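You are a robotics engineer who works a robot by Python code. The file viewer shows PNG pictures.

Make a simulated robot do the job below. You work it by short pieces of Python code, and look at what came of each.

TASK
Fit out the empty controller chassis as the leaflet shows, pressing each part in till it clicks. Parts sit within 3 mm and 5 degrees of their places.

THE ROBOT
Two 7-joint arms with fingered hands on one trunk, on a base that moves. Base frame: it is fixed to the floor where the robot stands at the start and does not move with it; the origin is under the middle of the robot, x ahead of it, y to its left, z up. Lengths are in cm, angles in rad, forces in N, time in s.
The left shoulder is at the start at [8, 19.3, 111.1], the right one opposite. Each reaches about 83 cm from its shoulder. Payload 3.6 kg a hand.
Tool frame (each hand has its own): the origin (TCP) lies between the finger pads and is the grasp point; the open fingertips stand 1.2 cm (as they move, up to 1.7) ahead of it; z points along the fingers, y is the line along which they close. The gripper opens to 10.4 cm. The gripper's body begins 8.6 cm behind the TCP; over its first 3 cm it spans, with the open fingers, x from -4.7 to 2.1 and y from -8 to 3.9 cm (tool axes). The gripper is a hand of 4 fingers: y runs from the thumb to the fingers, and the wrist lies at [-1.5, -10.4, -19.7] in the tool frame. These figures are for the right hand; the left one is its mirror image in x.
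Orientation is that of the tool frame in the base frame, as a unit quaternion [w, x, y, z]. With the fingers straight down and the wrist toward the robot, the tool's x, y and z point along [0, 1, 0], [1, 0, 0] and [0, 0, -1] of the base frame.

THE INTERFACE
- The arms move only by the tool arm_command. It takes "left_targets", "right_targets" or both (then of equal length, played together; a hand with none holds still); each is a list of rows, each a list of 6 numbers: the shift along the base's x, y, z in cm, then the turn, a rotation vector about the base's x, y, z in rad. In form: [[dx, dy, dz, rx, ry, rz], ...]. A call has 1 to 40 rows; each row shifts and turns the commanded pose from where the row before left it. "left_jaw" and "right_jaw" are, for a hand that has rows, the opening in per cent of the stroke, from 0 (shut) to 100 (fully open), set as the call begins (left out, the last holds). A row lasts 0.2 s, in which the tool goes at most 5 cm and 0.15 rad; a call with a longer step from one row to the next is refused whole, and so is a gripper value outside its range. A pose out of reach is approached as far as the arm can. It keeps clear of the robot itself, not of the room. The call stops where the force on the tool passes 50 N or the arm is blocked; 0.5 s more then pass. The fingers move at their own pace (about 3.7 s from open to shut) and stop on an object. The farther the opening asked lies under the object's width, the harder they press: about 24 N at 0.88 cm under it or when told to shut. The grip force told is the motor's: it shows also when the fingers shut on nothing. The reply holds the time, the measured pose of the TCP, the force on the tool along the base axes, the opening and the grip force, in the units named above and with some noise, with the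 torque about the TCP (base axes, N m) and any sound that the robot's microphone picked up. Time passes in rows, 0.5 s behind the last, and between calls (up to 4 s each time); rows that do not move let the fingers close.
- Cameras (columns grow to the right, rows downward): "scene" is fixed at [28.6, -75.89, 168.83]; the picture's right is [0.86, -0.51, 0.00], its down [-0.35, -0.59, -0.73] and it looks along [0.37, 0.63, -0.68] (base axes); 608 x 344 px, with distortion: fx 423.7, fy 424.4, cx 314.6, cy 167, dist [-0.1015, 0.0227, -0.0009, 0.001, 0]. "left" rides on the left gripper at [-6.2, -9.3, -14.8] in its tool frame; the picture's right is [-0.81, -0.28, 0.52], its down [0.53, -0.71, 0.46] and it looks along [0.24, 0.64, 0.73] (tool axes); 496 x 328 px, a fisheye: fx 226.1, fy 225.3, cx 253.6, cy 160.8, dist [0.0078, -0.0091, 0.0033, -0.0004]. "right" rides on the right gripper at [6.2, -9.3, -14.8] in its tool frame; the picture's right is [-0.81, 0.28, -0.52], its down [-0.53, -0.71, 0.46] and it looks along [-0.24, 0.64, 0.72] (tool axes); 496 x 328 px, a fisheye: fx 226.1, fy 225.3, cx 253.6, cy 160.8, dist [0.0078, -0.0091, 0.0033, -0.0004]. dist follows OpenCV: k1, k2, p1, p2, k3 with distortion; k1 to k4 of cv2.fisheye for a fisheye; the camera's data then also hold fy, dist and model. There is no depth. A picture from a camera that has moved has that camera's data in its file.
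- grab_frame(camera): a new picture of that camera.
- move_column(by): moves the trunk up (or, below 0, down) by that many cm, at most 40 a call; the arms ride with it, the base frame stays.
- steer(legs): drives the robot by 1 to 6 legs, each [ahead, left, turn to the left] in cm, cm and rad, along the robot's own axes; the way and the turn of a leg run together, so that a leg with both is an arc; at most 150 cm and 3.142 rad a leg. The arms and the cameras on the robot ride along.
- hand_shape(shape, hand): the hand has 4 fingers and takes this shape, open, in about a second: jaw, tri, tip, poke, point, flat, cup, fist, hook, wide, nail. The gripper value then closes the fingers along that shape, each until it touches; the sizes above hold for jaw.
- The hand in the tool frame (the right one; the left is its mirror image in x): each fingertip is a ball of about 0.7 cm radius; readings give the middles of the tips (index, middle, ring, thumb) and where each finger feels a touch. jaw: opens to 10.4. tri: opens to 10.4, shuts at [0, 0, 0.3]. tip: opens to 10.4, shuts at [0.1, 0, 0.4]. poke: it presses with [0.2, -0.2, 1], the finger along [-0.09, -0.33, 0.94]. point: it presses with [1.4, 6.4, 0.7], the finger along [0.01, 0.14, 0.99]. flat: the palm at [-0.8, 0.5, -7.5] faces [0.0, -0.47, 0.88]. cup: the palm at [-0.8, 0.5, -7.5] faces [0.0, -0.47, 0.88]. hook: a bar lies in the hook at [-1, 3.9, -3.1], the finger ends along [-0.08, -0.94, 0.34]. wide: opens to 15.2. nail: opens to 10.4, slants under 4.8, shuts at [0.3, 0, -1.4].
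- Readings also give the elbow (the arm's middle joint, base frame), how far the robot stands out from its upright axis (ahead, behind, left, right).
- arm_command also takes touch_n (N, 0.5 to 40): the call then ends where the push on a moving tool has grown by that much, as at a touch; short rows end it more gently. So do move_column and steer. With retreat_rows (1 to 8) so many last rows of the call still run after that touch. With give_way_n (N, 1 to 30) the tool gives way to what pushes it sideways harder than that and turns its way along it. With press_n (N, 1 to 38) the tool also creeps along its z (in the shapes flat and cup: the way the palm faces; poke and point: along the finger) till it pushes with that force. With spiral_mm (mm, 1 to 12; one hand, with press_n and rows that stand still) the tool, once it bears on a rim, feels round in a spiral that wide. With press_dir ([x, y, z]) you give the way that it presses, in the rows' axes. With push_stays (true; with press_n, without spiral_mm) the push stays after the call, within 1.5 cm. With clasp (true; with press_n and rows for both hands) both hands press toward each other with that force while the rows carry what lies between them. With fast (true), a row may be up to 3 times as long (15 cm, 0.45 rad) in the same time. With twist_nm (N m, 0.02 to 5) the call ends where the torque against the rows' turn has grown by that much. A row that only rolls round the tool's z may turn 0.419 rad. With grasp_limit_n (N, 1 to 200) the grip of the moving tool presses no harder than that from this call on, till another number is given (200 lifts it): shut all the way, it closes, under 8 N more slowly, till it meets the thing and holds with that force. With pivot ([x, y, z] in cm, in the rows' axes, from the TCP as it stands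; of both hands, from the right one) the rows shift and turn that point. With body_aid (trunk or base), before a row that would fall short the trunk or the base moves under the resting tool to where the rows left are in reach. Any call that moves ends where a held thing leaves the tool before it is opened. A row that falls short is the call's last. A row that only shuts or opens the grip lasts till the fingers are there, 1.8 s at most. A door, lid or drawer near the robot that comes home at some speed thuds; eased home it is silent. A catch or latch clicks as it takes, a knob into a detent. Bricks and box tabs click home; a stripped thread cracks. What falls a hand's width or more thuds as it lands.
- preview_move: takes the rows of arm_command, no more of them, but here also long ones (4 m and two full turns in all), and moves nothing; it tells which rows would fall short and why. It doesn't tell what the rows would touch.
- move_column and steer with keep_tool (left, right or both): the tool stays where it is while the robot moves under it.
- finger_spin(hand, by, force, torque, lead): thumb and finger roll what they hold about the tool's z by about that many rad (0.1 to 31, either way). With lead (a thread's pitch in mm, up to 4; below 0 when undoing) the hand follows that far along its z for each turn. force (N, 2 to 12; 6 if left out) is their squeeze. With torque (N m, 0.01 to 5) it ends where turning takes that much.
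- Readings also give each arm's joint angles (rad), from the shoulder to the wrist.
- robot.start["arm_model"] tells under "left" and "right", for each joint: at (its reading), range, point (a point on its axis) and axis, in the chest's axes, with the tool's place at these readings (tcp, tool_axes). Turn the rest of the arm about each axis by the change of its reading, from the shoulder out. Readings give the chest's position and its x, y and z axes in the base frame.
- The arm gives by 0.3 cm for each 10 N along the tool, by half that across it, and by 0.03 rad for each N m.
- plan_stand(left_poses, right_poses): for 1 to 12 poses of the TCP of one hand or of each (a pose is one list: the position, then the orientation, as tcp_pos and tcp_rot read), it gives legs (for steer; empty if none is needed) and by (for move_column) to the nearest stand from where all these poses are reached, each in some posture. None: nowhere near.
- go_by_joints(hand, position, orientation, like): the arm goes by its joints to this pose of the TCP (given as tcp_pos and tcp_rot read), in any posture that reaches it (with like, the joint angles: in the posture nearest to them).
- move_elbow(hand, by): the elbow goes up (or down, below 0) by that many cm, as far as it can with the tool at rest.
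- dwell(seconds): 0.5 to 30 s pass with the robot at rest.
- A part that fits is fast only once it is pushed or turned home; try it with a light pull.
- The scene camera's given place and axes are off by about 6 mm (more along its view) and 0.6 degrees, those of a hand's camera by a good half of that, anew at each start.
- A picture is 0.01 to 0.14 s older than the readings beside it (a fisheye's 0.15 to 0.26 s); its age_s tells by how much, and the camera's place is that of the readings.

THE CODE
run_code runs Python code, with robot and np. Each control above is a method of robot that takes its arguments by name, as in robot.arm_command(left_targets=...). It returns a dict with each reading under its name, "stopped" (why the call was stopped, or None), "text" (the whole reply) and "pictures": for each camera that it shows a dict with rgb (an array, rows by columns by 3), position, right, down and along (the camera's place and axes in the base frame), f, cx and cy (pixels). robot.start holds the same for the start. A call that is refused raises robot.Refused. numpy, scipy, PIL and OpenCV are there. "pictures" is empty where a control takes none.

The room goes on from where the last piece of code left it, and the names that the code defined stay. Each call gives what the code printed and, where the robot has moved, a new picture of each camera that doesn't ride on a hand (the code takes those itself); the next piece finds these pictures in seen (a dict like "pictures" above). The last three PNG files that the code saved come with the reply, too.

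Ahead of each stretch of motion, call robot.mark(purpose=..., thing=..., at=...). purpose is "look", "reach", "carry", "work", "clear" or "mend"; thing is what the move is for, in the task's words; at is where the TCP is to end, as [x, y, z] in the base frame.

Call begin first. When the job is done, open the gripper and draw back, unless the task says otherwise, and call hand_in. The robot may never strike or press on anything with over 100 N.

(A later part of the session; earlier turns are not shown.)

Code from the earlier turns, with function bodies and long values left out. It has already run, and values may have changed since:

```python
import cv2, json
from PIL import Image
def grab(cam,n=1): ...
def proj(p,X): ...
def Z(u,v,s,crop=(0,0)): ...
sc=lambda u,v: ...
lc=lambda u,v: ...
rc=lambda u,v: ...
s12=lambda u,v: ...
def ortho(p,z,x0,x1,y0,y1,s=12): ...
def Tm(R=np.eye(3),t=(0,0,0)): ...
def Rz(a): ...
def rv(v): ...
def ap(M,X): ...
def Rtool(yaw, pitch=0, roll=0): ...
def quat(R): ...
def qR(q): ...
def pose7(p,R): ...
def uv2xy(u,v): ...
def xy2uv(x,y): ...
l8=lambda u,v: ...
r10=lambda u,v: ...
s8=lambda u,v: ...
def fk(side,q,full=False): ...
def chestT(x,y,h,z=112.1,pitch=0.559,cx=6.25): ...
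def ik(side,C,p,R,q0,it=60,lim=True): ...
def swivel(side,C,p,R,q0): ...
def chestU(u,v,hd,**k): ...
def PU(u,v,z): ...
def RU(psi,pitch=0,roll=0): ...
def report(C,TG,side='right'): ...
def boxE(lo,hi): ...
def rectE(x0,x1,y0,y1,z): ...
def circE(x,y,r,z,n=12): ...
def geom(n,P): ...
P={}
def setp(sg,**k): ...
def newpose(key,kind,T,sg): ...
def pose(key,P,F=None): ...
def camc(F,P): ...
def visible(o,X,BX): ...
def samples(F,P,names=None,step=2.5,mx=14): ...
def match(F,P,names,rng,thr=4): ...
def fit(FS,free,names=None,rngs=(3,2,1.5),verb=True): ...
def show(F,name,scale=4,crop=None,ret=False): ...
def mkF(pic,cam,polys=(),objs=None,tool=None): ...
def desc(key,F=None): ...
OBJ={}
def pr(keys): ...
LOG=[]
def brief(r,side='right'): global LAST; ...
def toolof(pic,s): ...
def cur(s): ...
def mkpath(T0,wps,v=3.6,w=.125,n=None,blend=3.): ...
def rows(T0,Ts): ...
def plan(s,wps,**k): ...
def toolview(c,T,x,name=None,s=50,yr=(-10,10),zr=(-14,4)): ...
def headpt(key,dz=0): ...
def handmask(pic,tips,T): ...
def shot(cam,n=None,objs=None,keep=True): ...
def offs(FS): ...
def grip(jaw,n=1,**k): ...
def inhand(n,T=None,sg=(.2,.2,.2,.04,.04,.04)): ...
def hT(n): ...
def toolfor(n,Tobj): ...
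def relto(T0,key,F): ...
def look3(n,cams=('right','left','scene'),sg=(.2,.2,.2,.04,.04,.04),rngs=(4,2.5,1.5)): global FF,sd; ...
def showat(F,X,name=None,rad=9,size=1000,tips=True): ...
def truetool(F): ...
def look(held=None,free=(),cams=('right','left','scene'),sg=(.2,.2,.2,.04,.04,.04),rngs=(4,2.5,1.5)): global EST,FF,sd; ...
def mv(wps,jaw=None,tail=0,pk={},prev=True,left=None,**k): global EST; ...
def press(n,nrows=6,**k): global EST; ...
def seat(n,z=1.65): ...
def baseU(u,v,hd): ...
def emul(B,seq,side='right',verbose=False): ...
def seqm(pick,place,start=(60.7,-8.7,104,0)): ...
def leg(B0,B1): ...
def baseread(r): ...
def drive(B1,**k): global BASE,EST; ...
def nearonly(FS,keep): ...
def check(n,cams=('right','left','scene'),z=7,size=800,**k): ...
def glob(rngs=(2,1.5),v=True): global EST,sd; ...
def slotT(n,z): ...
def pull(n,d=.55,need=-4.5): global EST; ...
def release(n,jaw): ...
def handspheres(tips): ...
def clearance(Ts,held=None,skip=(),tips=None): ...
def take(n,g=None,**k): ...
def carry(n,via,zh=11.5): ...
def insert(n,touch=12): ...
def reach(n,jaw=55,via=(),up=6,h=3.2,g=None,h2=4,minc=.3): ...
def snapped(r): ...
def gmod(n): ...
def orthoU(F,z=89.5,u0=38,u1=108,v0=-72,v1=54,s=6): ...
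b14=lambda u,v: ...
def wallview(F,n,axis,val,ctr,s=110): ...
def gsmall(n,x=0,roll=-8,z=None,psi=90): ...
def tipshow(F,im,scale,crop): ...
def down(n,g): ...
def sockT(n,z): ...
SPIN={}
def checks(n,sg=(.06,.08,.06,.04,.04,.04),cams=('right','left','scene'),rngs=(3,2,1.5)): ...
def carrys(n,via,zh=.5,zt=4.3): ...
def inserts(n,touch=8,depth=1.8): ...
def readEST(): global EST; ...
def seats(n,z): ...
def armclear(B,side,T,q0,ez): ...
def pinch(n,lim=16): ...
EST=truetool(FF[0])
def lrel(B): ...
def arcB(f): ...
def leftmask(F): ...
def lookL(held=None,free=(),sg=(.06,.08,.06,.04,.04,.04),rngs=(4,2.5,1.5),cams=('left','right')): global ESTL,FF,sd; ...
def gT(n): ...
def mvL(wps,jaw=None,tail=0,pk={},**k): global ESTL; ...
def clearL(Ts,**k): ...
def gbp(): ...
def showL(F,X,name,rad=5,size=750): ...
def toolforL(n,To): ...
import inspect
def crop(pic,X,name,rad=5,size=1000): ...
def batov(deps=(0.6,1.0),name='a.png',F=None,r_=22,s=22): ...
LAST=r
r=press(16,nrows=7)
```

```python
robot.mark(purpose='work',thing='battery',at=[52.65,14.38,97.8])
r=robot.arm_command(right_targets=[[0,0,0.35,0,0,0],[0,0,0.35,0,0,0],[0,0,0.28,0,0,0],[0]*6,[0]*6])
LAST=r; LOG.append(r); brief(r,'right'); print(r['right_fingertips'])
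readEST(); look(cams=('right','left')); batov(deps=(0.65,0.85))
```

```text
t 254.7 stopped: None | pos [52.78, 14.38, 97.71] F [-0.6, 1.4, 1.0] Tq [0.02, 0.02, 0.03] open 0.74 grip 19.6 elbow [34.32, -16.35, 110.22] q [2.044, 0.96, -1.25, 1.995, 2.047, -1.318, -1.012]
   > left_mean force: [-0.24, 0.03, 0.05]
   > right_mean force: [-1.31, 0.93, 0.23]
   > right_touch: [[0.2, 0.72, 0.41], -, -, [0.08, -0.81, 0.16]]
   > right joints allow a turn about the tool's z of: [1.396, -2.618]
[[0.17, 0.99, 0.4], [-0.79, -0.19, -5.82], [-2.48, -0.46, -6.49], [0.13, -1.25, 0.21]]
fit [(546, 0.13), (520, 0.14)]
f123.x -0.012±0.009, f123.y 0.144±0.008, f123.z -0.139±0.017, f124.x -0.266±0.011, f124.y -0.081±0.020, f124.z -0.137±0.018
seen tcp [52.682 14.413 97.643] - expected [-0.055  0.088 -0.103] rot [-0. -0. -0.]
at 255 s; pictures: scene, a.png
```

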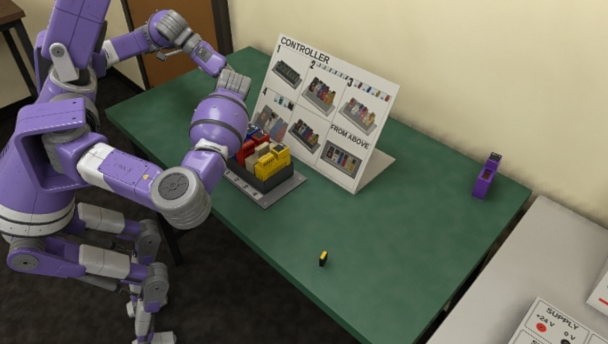

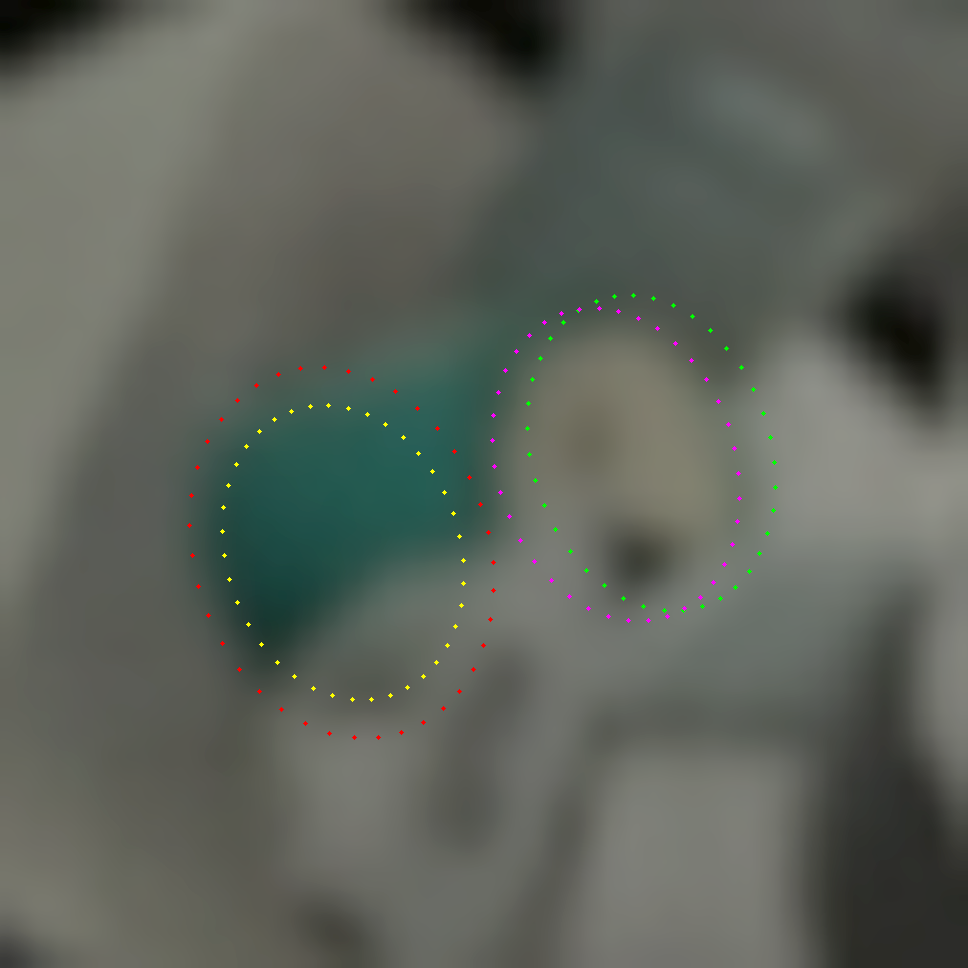

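```python
r=robot.arm_command(right_targets=[[0,0,0.3,0,0,0],[0]*6,[0]*6])
LAST=r; LOG.append(r); brief(r,'right'); print(r['right_fingertips'])
readEST(); look(cams=('right','left')); batov(deps=(0.65,0.85))
```

```text
t 255.4 stopped: None | pos [52.77, 14.41, 97.98] F [-0.4, 0.5, -4.3] Tq [0.04, 0.0, 0.01] open 0.76 grip 20.0 elbow [34.69, -16.01, 110.53] q [2.046, 0.958, -1.246, 1.993, 2.051, -1.321, -1.011]
   > left_mean force: [0.09, -0.19, 0.0]
   > right_mean force: [-1.28, 1.35, -4.48]
   > right_touch: [[0.19, 0.71, 0.39], -, -, [0.21, -0.73, 0.18]]
   > right joints allow a turn about the tool's z of: [1.396, -2.618]
[[0.17, 0.99, 0.4], [-0.79, -0.19, -5.82], [-2.48, -0.46, -6.49], [0.25, -1.25, 0.19]]
fit [(554, 0.15), (515, 0.14)]
f125.x -0.033±0.009, f125.y -0.007±0.009, f125.z -0.141±0.018, f126.x -0.267±0.011, f126.y -0.082±0.020, f126.z -0.135±0.018
seen tcp [52.725 14.394 97.767] - expected [-0.039 -0.011 -0.177] rot [0. 0. 0.]
at 255 s; pictures: scene, a.png
```

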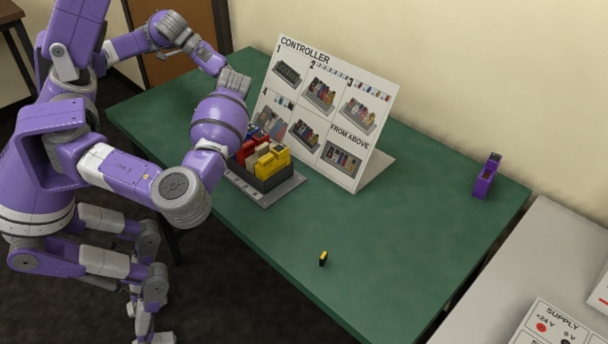

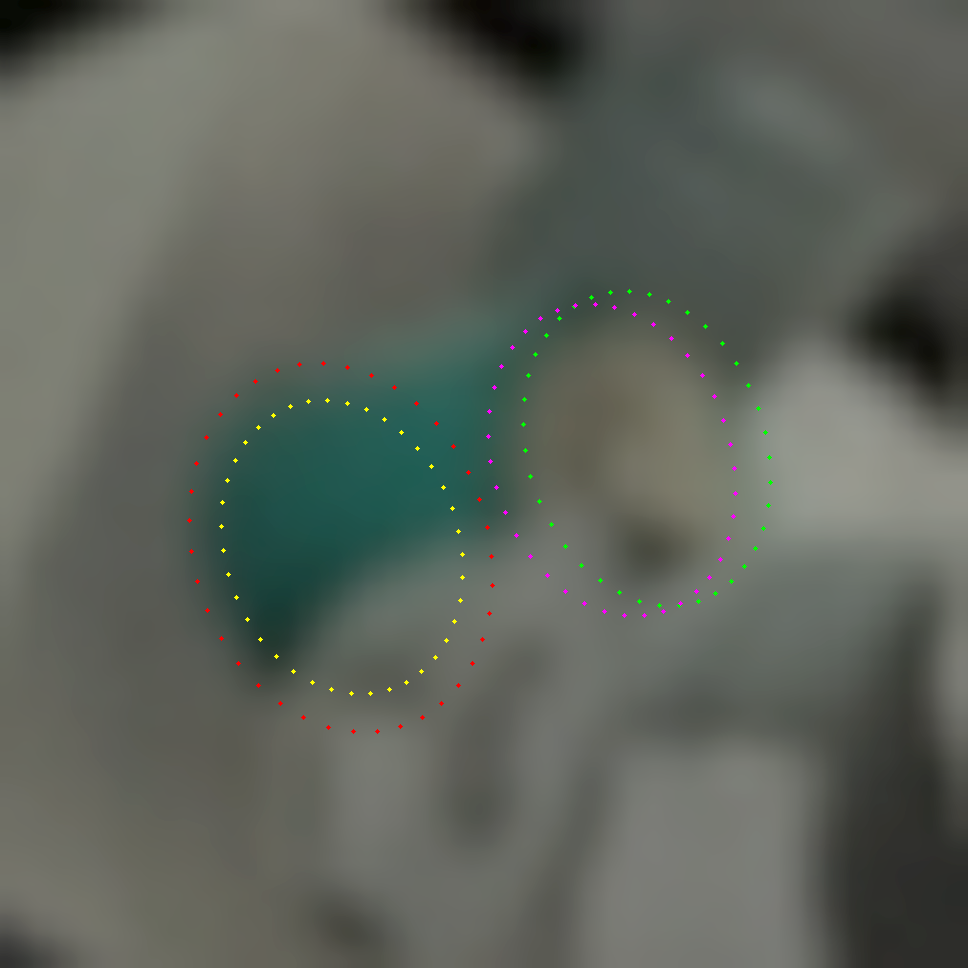

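```python
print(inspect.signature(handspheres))
SPIN['card']=np.pi/2
Sc=sockT('card',0); print(Sc)
for k in ['bpS','opS']:
    try: print(k, (np.linalg.inv(pose('cpuS',P,None))@pose(k,P,None))[:3,3])
    except Exception as e: print(k,e)
print(OBJ)
try:
    hs=handspheres()
    print(np.round(np.array(hs),2) if not isinstance(hs,tuple) else [np.round(h,2) for h in hs])
except Exception as e: print(e)
print(Rtool(0,3,-8)); print(RU(90,3,-8)); print(pose('card',P,None))
import dis
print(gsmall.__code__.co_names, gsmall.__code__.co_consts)
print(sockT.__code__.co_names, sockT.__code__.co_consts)
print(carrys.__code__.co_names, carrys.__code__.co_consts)
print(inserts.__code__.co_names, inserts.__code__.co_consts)
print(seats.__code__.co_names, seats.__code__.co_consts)
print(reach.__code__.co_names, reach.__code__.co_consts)
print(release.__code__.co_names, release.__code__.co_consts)
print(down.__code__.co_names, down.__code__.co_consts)
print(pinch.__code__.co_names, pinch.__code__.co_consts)
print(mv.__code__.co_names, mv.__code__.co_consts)
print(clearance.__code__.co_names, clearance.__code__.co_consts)
```

```text
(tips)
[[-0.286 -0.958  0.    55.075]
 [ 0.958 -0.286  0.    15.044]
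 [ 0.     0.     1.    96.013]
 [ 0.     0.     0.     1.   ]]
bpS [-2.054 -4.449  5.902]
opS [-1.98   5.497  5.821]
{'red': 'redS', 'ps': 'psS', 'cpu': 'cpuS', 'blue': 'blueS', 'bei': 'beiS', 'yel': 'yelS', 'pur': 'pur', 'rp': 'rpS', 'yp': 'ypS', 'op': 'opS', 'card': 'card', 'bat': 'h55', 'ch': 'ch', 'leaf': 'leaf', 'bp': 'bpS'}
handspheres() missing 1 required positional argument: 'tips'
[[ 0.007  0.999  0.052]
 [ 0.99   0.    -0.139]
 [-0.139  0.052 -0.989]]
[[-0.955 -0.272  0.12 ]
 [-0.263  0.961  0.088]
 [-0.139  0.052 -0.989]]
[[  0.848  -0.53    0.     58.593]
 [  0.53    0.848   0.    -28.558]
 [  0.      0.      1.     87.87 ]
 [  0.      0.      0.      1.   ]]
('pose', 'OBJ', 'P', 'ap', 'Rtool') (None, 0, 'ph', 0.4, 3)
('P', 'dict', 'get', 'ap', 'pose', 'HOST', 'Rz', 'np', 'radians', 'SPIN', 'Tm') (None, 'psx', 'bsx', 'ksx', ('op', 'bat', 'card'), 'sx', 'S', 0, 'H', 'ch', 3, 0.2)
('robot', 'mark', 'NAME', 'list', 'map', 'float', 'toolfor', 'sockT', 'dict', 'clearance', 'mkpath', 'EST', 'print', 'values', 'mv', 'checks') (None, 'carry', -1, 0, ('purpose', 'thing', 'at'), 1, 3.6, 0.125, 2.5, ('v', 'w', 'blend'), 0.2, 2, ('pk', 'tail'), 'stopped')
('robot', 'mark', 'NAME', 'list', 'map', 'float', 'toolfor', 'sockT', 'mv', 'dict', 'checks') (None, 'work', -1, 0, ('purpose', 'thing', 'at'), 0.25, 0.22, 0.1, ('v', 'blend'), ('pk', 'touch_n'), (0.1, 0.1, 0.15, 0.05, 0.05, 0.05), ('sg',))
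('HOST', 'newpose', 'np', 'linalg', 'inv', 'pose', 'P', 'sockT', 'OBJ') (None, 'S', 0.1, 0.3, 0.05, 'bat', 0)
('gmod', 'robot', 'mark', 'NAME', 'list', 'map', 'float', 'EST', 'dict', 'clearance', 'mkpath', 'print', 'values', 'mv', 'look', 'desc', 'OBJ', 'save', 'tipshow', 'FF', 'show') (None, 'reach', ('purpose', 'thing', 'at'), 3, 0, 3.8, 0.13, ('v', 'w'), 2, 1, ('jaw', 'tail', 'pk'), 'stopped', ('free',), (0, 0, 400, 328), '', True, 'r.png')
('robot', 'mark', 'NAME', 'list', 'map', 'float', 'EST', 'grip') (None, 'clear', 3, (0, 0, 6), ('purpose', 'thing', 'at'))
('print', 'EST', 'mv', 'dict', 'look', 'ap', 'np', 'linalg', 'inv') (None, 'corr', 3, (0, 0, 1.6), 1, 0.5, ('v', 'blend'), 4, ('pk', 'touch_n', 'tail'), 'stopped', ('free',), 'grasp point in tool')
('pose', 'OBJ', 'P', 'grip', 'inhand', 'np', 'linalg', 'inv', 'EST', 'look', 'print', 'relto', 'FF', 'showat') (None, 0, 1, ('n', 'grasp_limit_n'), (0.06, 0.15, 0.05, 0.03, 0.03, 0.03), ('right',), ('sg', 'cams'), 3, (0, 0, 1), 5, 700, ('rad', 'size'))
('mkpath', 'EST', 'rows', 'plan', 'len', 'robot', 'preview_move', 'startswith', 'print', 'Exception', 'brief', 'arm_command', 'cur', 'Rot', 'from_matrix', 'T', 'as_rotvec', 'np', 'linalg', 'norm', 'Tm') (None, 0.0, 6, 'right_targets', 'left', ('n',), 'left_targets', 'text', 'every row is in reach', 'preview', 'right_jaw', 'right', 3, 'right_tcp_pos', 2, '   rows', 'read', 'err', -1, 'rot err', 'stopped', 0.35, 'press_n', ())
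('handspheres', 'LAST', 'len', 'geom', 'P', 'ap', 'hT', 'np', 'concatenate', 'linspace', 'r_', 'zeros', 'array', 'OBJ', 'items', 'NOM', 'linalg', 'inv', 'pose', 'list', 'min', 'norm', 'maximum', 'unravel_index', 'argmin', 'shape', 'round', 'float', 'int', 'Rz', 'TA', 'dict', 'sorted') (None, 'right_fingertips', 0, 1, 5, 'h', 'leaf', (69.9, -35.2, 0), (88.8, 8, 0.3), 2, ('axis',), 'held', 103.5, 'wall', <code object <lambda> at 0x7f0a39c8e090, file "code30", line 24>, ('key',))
at 255 s; pictures: none, as the robot has not moved
```

```python
FL=grab('left',6)
def rectleaf(pic,s0,s1,v0,v1,sc=45):
    a=PU(69.5,0,88); b=PU(84,0,115); e=(b-a)/np.linalg.norm(b-a); ev=PU(0,1,0)-PU(0,0,0)
    ss=np.arange(s1,s0,-1/sc); vv=np.arange(v1,v0,-1/sc)
    S_,V_=np.meshgrid(ss,vv,indexing='ij')
    X=a+S_[...,None]*e+V_[...,None]*ev
    u=proj(pic,X.reshape(-1,3)).reshape(*S_.shape,2).astype(np.float32)
    im=cv2.remap(pic['rgbf'].astype(np.float32),u[...,0],u[...,1],cv2.INTER_LANCZOS4)
    return np.clip(im*1.2,0,255).astype(np.uint8)
Image.fromarray(rectleaf(FL,-0.5,14.5,-7,9,65)).save('a.png')
S=grab('scene',6); crop(S,pose('card',P,None)[:3,3]+[0,0,1.5],'b.png',rad=6,size=700)
```

```text
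at 255 s; pictures: a.png, b.png
```

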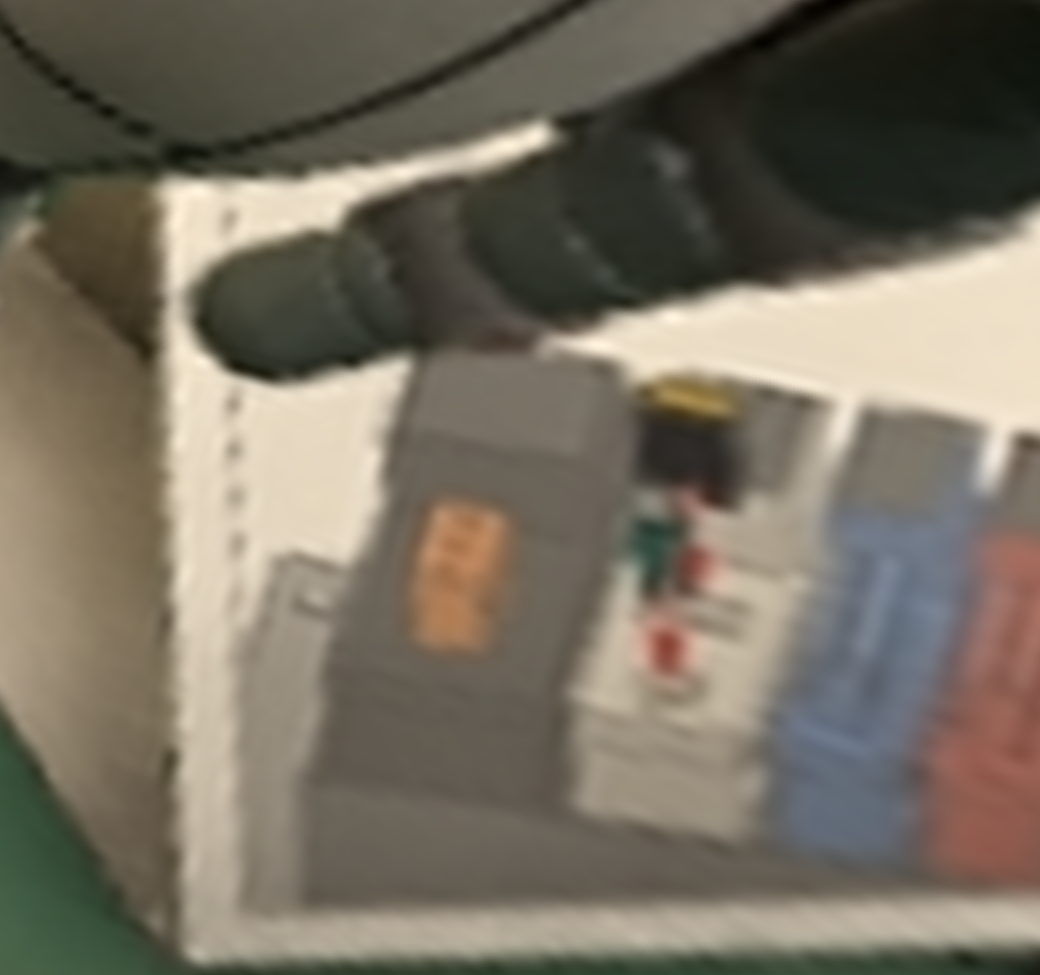

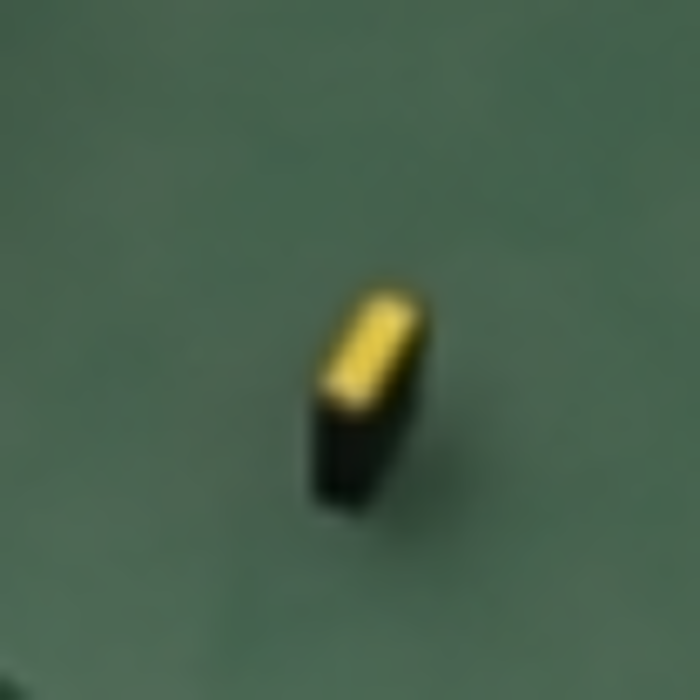

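```python
robot.mark(purpose='clear',thing='battery',at=[52.7,14.4,103.7])
r=robot.arm_command(right_targets=[[0,-0.05,-0.2,0,0,0]]+[[0]*6]*3,right_jaw=21)
LAST=r; LOG.append(r); brief(r,'right'); print(r['right_fingertips'])
readEST(); seats('bat',-0.85)
Tc_=pose('card',P,None)
gcard=lambda: (ap(pose('card',P,None),np.array([0,0,2.72])), pose('card',P,None)[:3,:3]@Rtool(0,3,-8))
g=gcard(); print(g)
via=[(np.array([53,-8,104.5]),RU(55,3,-8))]
wps=[(EST[:3,3]+[0,0,5],None)]+via+[(g[0]+[0,0,6.8],g[1]),(g[0]+[0,0,2.8],g[1])]
Ts=mkpath(EST,wps,v=3.8,w=0.13)
print(len(Ts), clearance(Ts[2:]))
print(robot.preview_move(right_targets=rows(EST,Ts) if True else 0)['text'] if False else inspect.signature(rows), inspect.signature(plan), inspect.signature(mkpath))
```

```text
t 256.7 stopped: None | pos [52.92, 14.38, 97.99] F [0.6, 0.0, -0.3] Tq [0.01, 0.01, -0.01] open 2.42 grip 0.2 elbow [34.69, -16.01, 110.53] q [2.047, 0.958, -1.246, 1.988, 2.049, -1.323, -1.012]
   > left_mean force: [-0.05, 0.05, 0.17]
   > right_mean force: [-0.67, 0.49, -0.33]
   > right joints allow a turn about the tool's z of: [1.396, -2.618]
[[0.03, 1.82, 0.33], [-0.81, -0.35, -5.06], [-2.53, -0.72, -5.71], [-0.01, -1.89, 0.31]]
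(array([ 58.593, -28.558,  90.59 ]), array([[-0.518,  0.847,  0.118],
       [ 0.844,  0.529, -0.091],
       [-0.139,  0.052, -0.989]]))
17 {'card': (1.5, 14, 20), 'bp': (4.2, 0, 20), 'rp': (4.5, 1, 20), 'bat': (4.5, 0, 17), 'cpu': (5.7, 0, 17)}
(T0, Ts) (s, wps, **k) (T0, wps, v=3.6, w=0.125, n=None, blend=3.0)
at 257 s; pictures: scene
```

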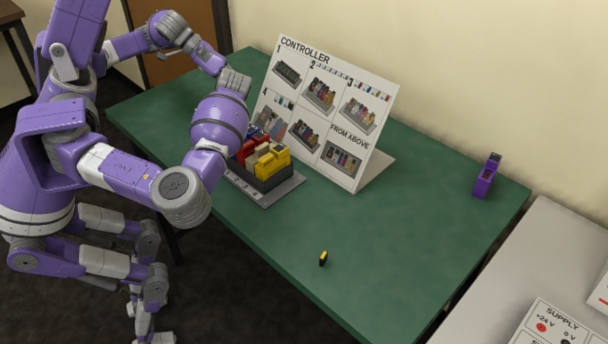

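```python
print(robot.preview_move(right_targets=[list(map(float,x)) for x in rows(EST,Ts)])['text'])
reach('card',jaw=42,via=via,up=5,h=2.8,g=g,h2=4)
print(LAST['right_joint angles'], LAST['right_fingertips'])
showat(FF[0],pose('card',P,None)[:3,3]+[0,0,2.5],'a.png',rad=6)
showat(FF[-1],pose('card',P,None)[:3,3]+[0,0,2.5],'b.png',rad=8)
```

```text
every row is in reach
right fingertips at the last pose, as now bent (base frame): [[60.1, -27.7, 93.1], [58.0, -29.0, 98.5], [58.6, -30.6, 99.3], [57.0, -29.6, 93.0]]
{'card': (1.5, 14, 20), 'bp': (4.2, 0, 20), 'rp': (4.5, 1, 20), 'bat': (4.5, 0, 17), 'cpu': (5.7, 0, 17)}
t 260.7 stopped: None | pos [58.5, -28.6, 93.52] F [0.7, -0.3, 0.4] Tq [-0.01, -0.01, 0.01] open 4.52 grip 0.0 elbow [22.34, -20.95, 110.28] q [1.932, 1.381, -1.265, 1.155, 1.995, -1.14, -1.044]
   > right joints allow a turn about the tool's z of: [3.491, -0.698]
   rows 18 read [ 58.556 -28.591  93.484] err [-0.037 -0.033  0.093] rot err [-0.    -0.002 -0.   ]
fit [(102, 0.24), (686, 0.15), (452, 0.12)]
card.x -0.027±0.045, card.y 0.396±0.052, card.c 0.046±0.022, f127.x -0.009±0.033, f127.y 0.024±0.045, f127.z -0.048±0.042, f128.x -0.259±0.010, f128.y -0.081±0.019, f128.z -0.124±0.014
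seen tcp [ 58.604 -28.558  93.4  ] - expected [ 0.011 -0.     0.009] rot [-0.    -0.002 -0.   ]
xyz [ 58.575 -28.64   87.87 ] uv [ 48.564 -43.506] rpy [ 0.     0.    35.034]
[1.932, 1.381, -1.265, 1.155, 1.995, -1.14, -1.044] [[0.04, 2.83, 0.41], [-0.89, -0.46, -4.75], [-2.44, -0.7, -5.6], [0.04, -3.0, 0.32]]
at 261 s; pictures: scene, r.png, a.png, b.png
```

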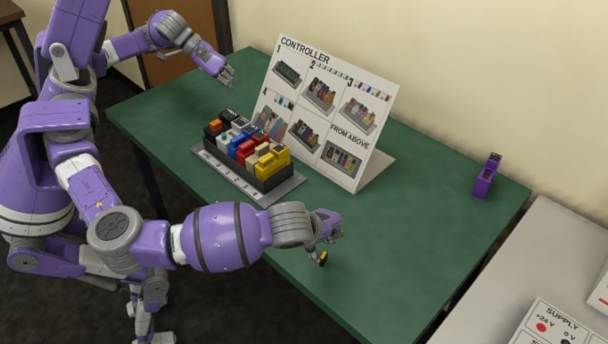

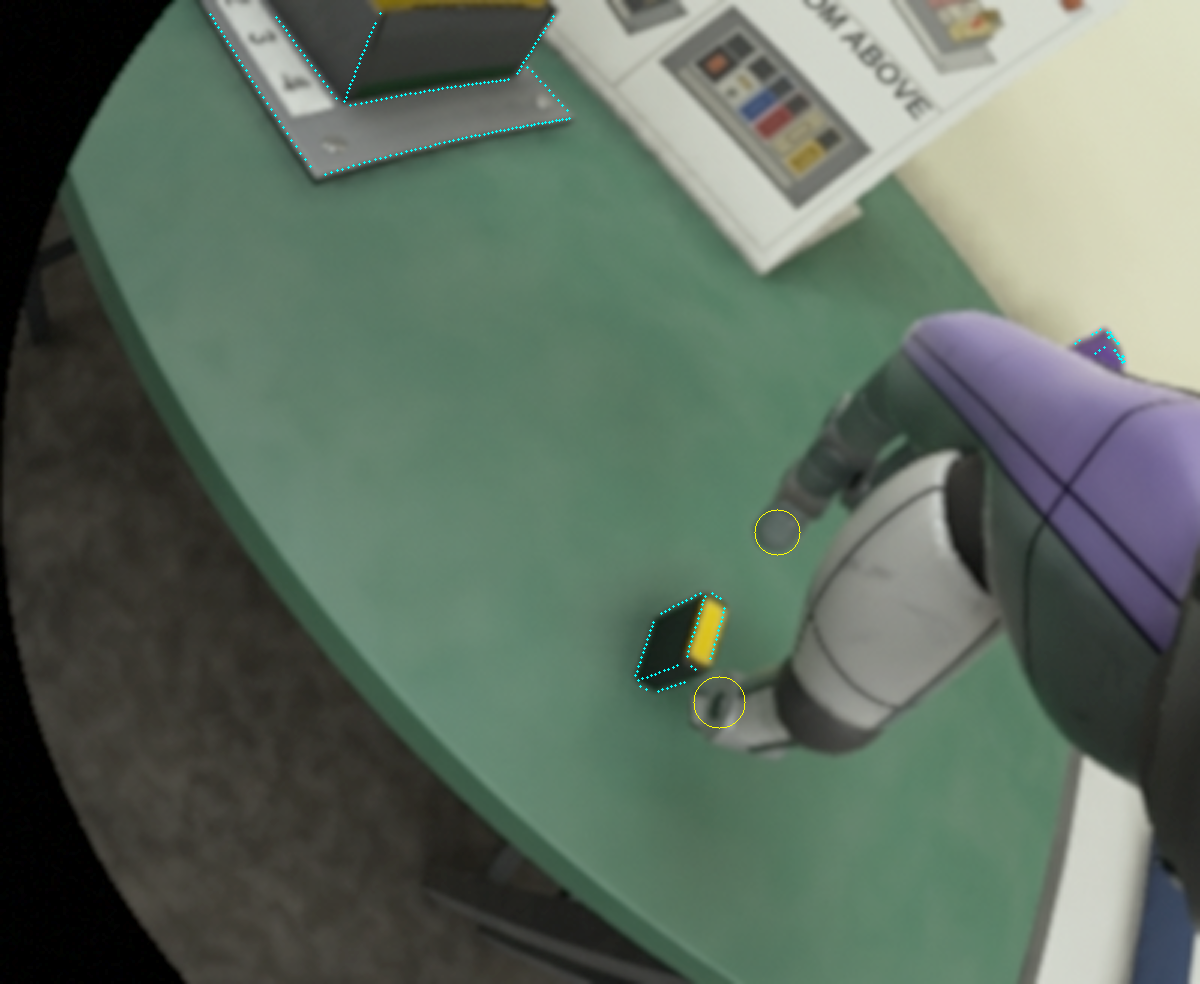

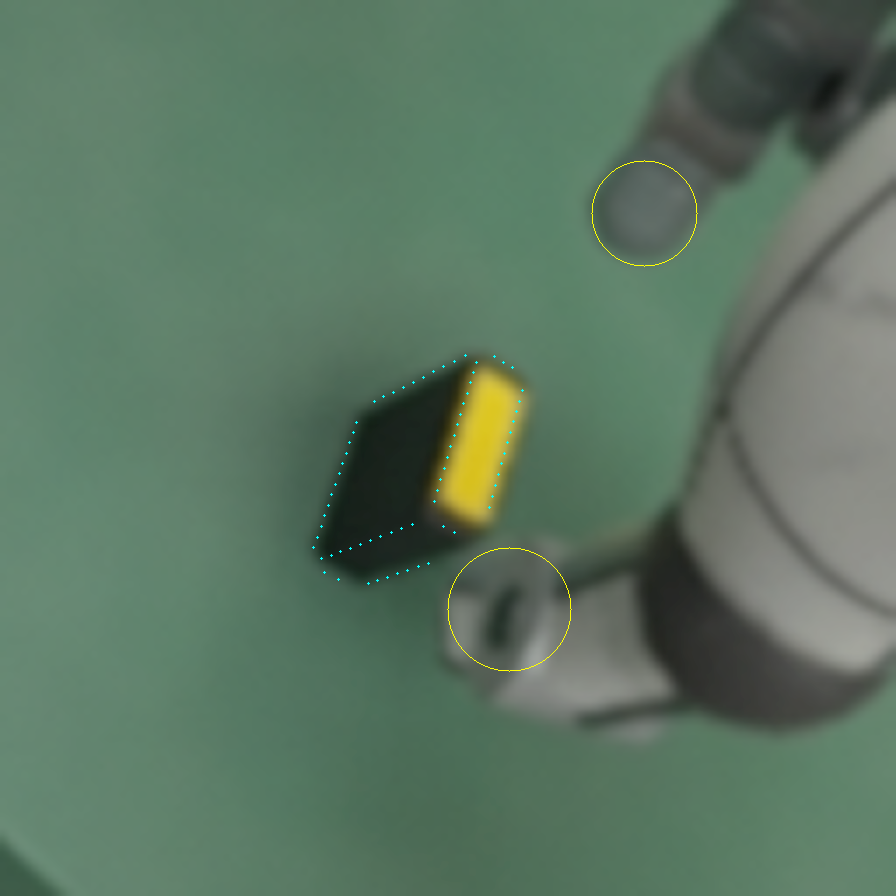

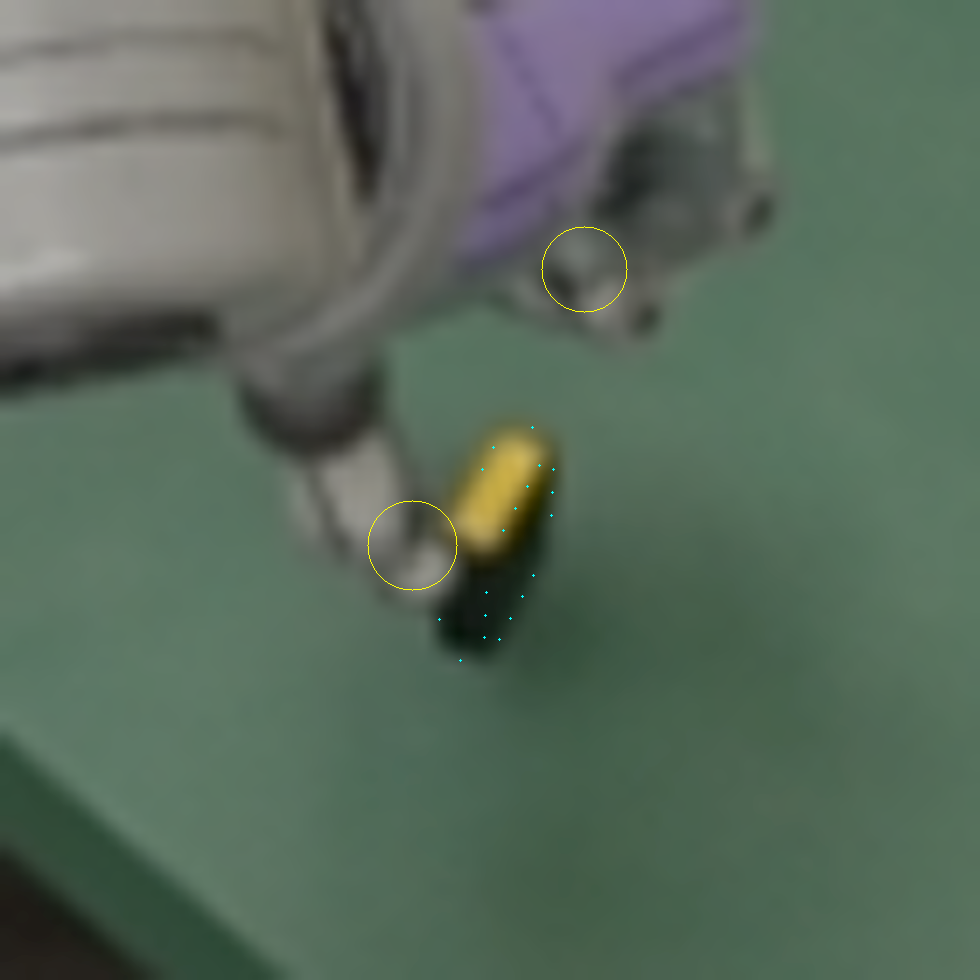

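```python
def gcard():
    T=pose('card',P,None); R=T[:3,:3]@Rtool(-1,3,-8)
    return (ap(T,np.array([0,0,2.35]))-R@np.array([0.08,-0.1,0.35]),R)
g=gcard(); print(g[0])
robot.mark(purpose='reach',thing='memory card',at=list(map(float,g[0])))
down('card',g)
T=np.linalg.inv(EST)@pose('card',P,None)
print('tips in card frame',[np.round(ap(np.linalg.inv(T),np.array(LAST['right_fingertips'][i])),2) for i in (0,3)])
showat(FF[0],pose('card',P,None)[:3,3]+[0,0,2],'a.png',rad=4.5)
showat(FF[-1],pose('card',P,None)[:3,3]+[0,0,2],'b.png',rad=6)
```

```text
[ 58.659 -28.62   90.583]
corr [ 0.055 -0.062 -2.817]
t 262.5 stopped: None | pos [58.52, -28.5, 90.55] F [-0.8, 0.0, 0.7] Tq [0.01, 0.0, 0.02] open 4.52 grip 0.0 elbow [22.62, -21.03, 109.31] q [1.861, 1.36, -1.267, 1.112, 2.053, -1.114, -1.14]
   > right joints allow a turn about the tool's z of: [3.491, -0.524]
   rows 7 read [ 58.52  -28.544  90.51 ] err [-0.139  0.076 -0.072] rot err [0.003 0.003 0.001]
fit [(95, 0.16), (688, 0.15), (470, 0.13)]
card.x -0.051±0.058, card.y 0.512±0.051, card.c 0.041±0.023, f129.x 0.043±0.039, f129.y 0.039±0.044, f129.z 0.031±0.035, f130.x -0.265±0.010, f130.y -0.085±0.018, f130.z -0.127±0.014
seen tcp [ 58.563 -28.549  90.502] - expected [-0.097  0.071 -0.081] rot [0.003 0.003 0.001]
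grasp point in tool [-0.122  0.045 -0.063]
tips in card frame [array([ 2.91, -0.08,  2.37]), array([-2.92, -0.  ,  2.15])]
at 263 s; pictures: scene, a.png, b.png
```

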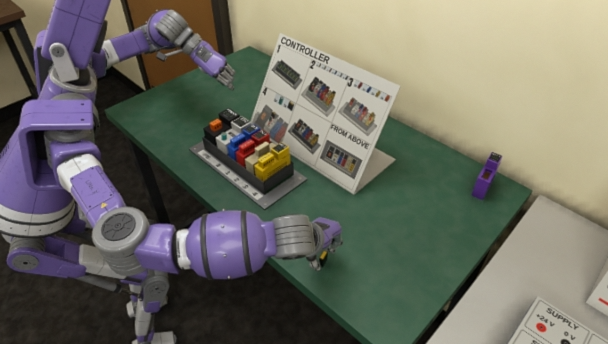

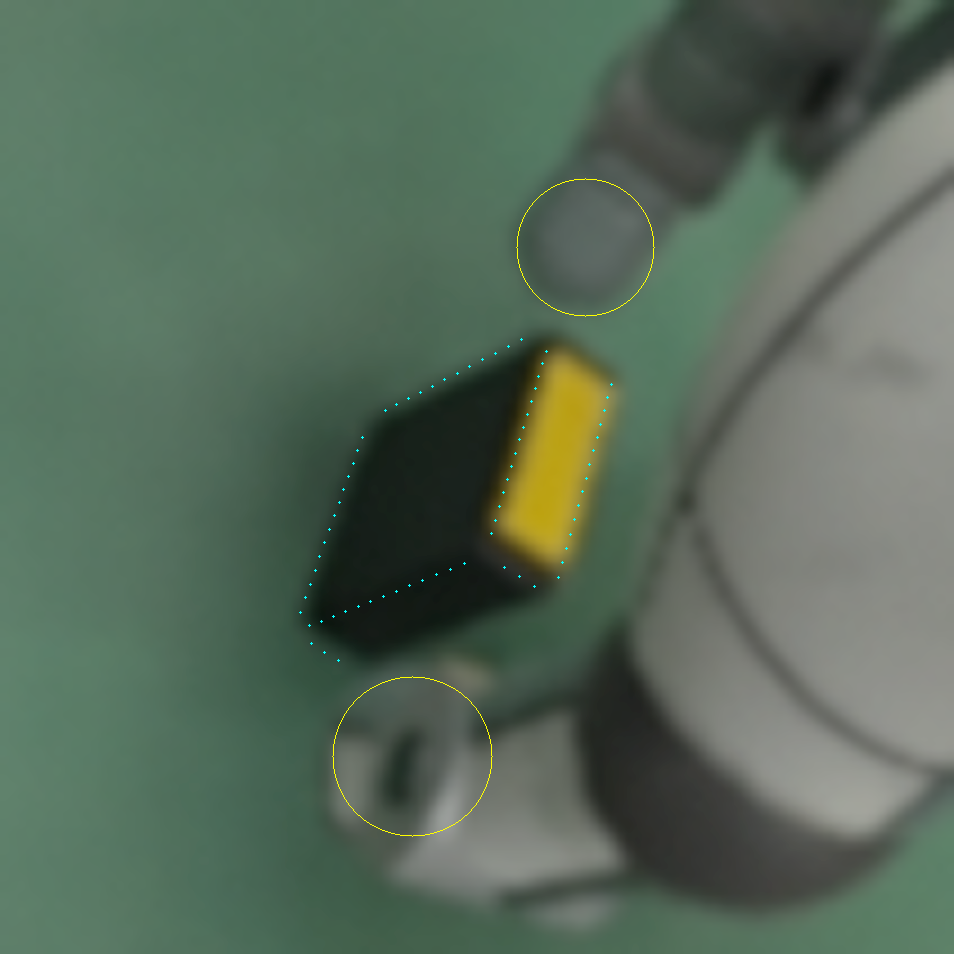

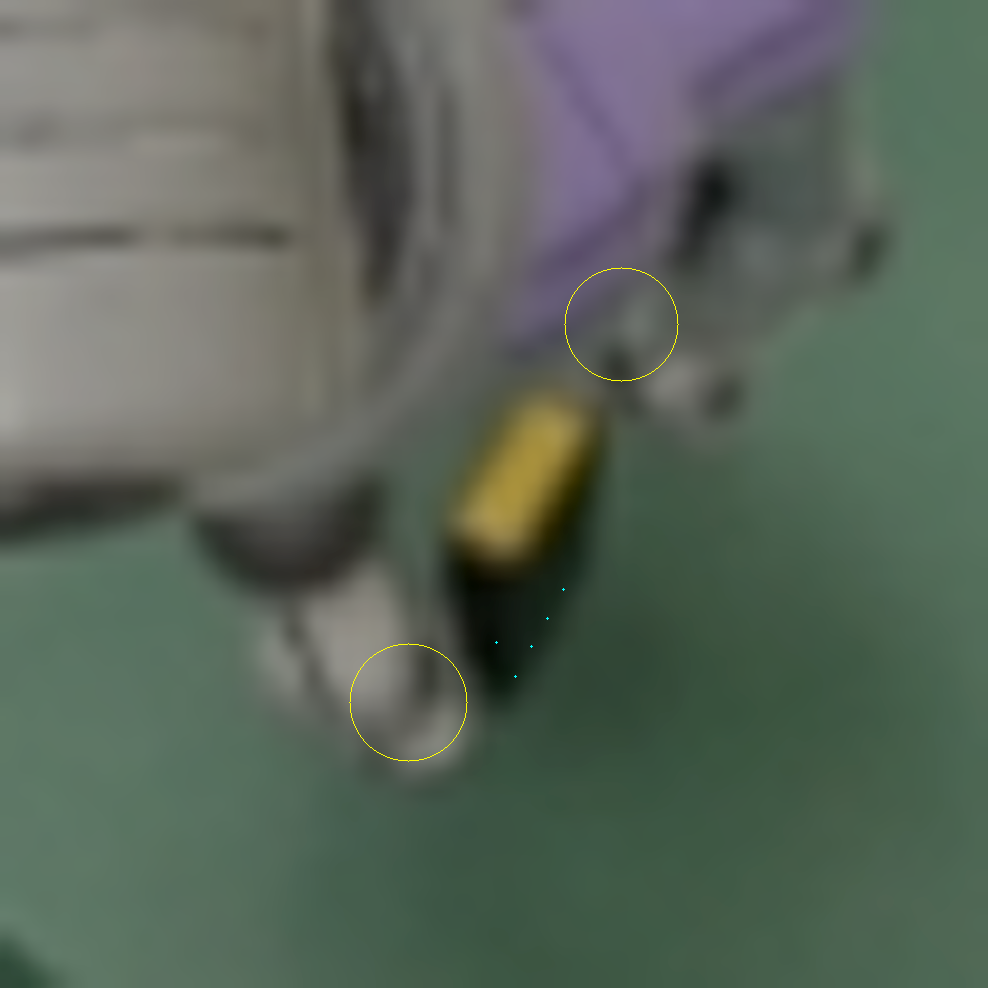

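```python
pinch('card',18)
print(LAST['right_fingertips'])
print(np.round(hT(OBJ['card']) if True else 0,3))
```

```text
t 264.4 stopped: None | pos [58.52, -28.51, 90.56] F [-1.1, -0.4, 0.5] Tq [-0.01, -0.01, -0.03] open 2.24 grip 18.2 elbow [22.62, -21.03, 109.31] q [1.862, 1.36, -1.267, 1.114, 2.053, -1.114, -1.14]
   > left_mean force: [0.05, 0.05, -0.07]
   > right_mean force: [0.11, 0.08, 0.17]
   > right_touch: [[0.05, 1.37, 0.35], -, -, [-0.03, -1.15, 0.21]]
   > right joints allow a turn about the tool's z of: [3.491, -0.524]
   tips [[0.09, 1.75, 0.35], [-0.94, -0.35, -5.26], [-2.49, -0.72, -6.13], [0.03, -1.73, 0.2]]
fit [(95, 0.17)]
h57.x 0.085±0.043, h57.y 0.039±0.029, h57.z 0.042±0.043, h57.a 0.029±0.012, h57.b 0.026±0.022, h57.c 0.018±0.019, f131.x 0.043±0.040, f131.y 0.028±0.045, f131.z 0.005±0.037
seen tcp [ 58.559 -28.566  90.483] - expected [-0.004 -0.017 -0.019] rot [-0.  0. -0.]
rel xyz [0.071 0.026 0.023] rpy [1.7   1.48  1.016]
[[0.09, 1.75, 0.35], [-0.94, -0.35, -5.26], [-2.49, -0.72, -6.13], [0.03, -1.73, 0.2]]
Traceback (most recent call last):
  File "code95", line 3, in <module>
    print(np.round(hT(OBJ['card']) if True else 0,3))
                   ~~^^^^^^^^^^^^^
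  File "code14", line 10, in hT
    def hT(n): return pose(OBJ[n],P,dict(tool=np.eye(4)))
                           ~~~^^^
KeyError: 'h57'
at 264 s; pictures: scene, right.png
```

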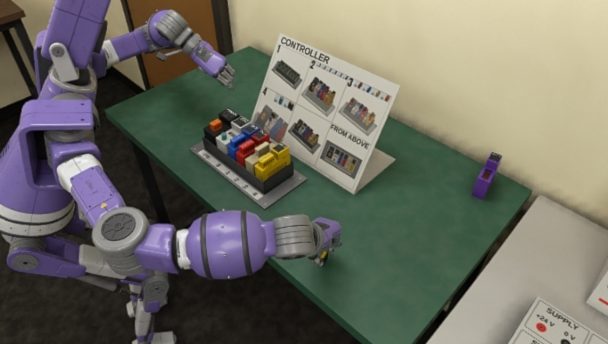

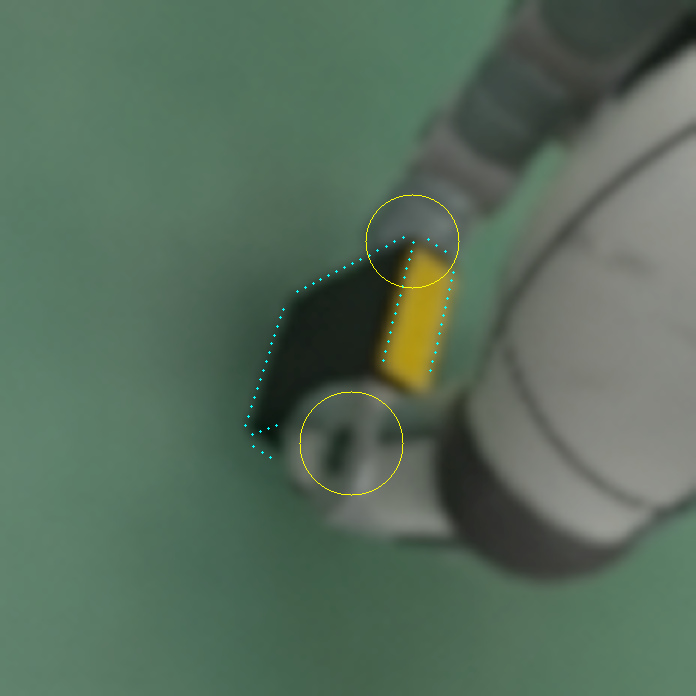

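```python
print(np.round(hT('card'),3))
look(held='card')
Sc=sockT('card',0)
def slotov(F,name,rad=5,size=1000,extra=None):
    c=camc(F,P); X=Sc[:3,3]+[-0.8,0,0.8]
    im=np.clip(F['pic']['rgbf'],0,255).astype(np.uint8)
    im=cv2.copyMakeBorder(im,200,200,200,200,cv2.BORDER_CONSTANT)
    u0=proj(c,X)[0]; r_=int(c['f']*rad/np.linalg.norm(X-c['position'])); s=max(2,size//(2*r_))
    x0,y0=int(u0[0])-r_,int(u0[1])-r_
    cr_=cv2.resize(im[y0+200:y0+200+2*r_,x0+200:x0+200+2*r_],None,fx=s,fy=s,interpolation=cv2.INTER_CUBIC)
    cr_=np.clip(255*(cr_/255.)**0.7,0,255).astype(np.uint8).copy()
    def dots(pts,col):
        for q in proj(c,pts): cv2.circle(cr_,(int((q[0]-x0+.5)*s),int((q[1]-y0+.5)*s)),1,col,-1)
    def rect(T,l,w,z):
        t=np.linspace(-1,1,15); o=np.ones(15)
        p=np.r_[np.c_[t*l/2,o*w/2,o*z],np.c_[t*l/2,-o*w/2,o*z],np.c_[o*l/2,t*w/2,o*z][::2],np.c_[-o*l/2,t*w/2,o*z][::2]]
        return ap(T,p)
    dots(rect(Sc,P['ksw'],P['ksl'],0),(255,0,0))
    a=np.linspace(0,2*np.pi,30); Tb_=sockT('bat',0)
    dots(Tb_[:3,3]+np.c_[.755*np.cos(a),.755*np.sin(a),0*a],(255,0,0))
    dots(Tb_[:3,3]+np.c_[.6*np.cos(a),.6*np.sin(a),0*a+2.53-.85],(255,0,255))
    if extra is not None:
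        dots(rect(extra,P['kl'],P['kw'],0),(0,255,0)); dots(rect(extra,P['kl'],P['kw'],P['kh']),(0,255,0))
    Image.fromarray(cr_).save(name)
slotov(FF[1],'a.png'); slotov(FF[2],'b.png',rad=8)
```

```text
[[ 0.04   0.986 -0.163  0.423]
 [ 0.997 -0.027  0.078 -0.111]
 [ 0.072 -0.166 -0.983  2.554]
 [ 0.     0.     0.     1.   ]]
fit [(95, 0.17), (684, 0.15), (470, 0.13)]
h58.x 0.108±0.104, h58.y -0.042±0.069, h58.z -0.084±0.122, h58.a 0.017±0.012, h58.b 0.005±0.028, h58.c -0.001±0.022, f132.x 0.040±0.038, f132.y 0.028±0.045, f132.z 0.003±0.036, f133.x -0.264±0.010, f133.y -0.087±0.018, f133.z -0.131±0.014
seen tcp [ 58.556 -28.567  90.481] - expected [-0.003 -0.    -0.002] rot [0. 0. 0.]
at 264 s; pictures: a.png, b.png
```

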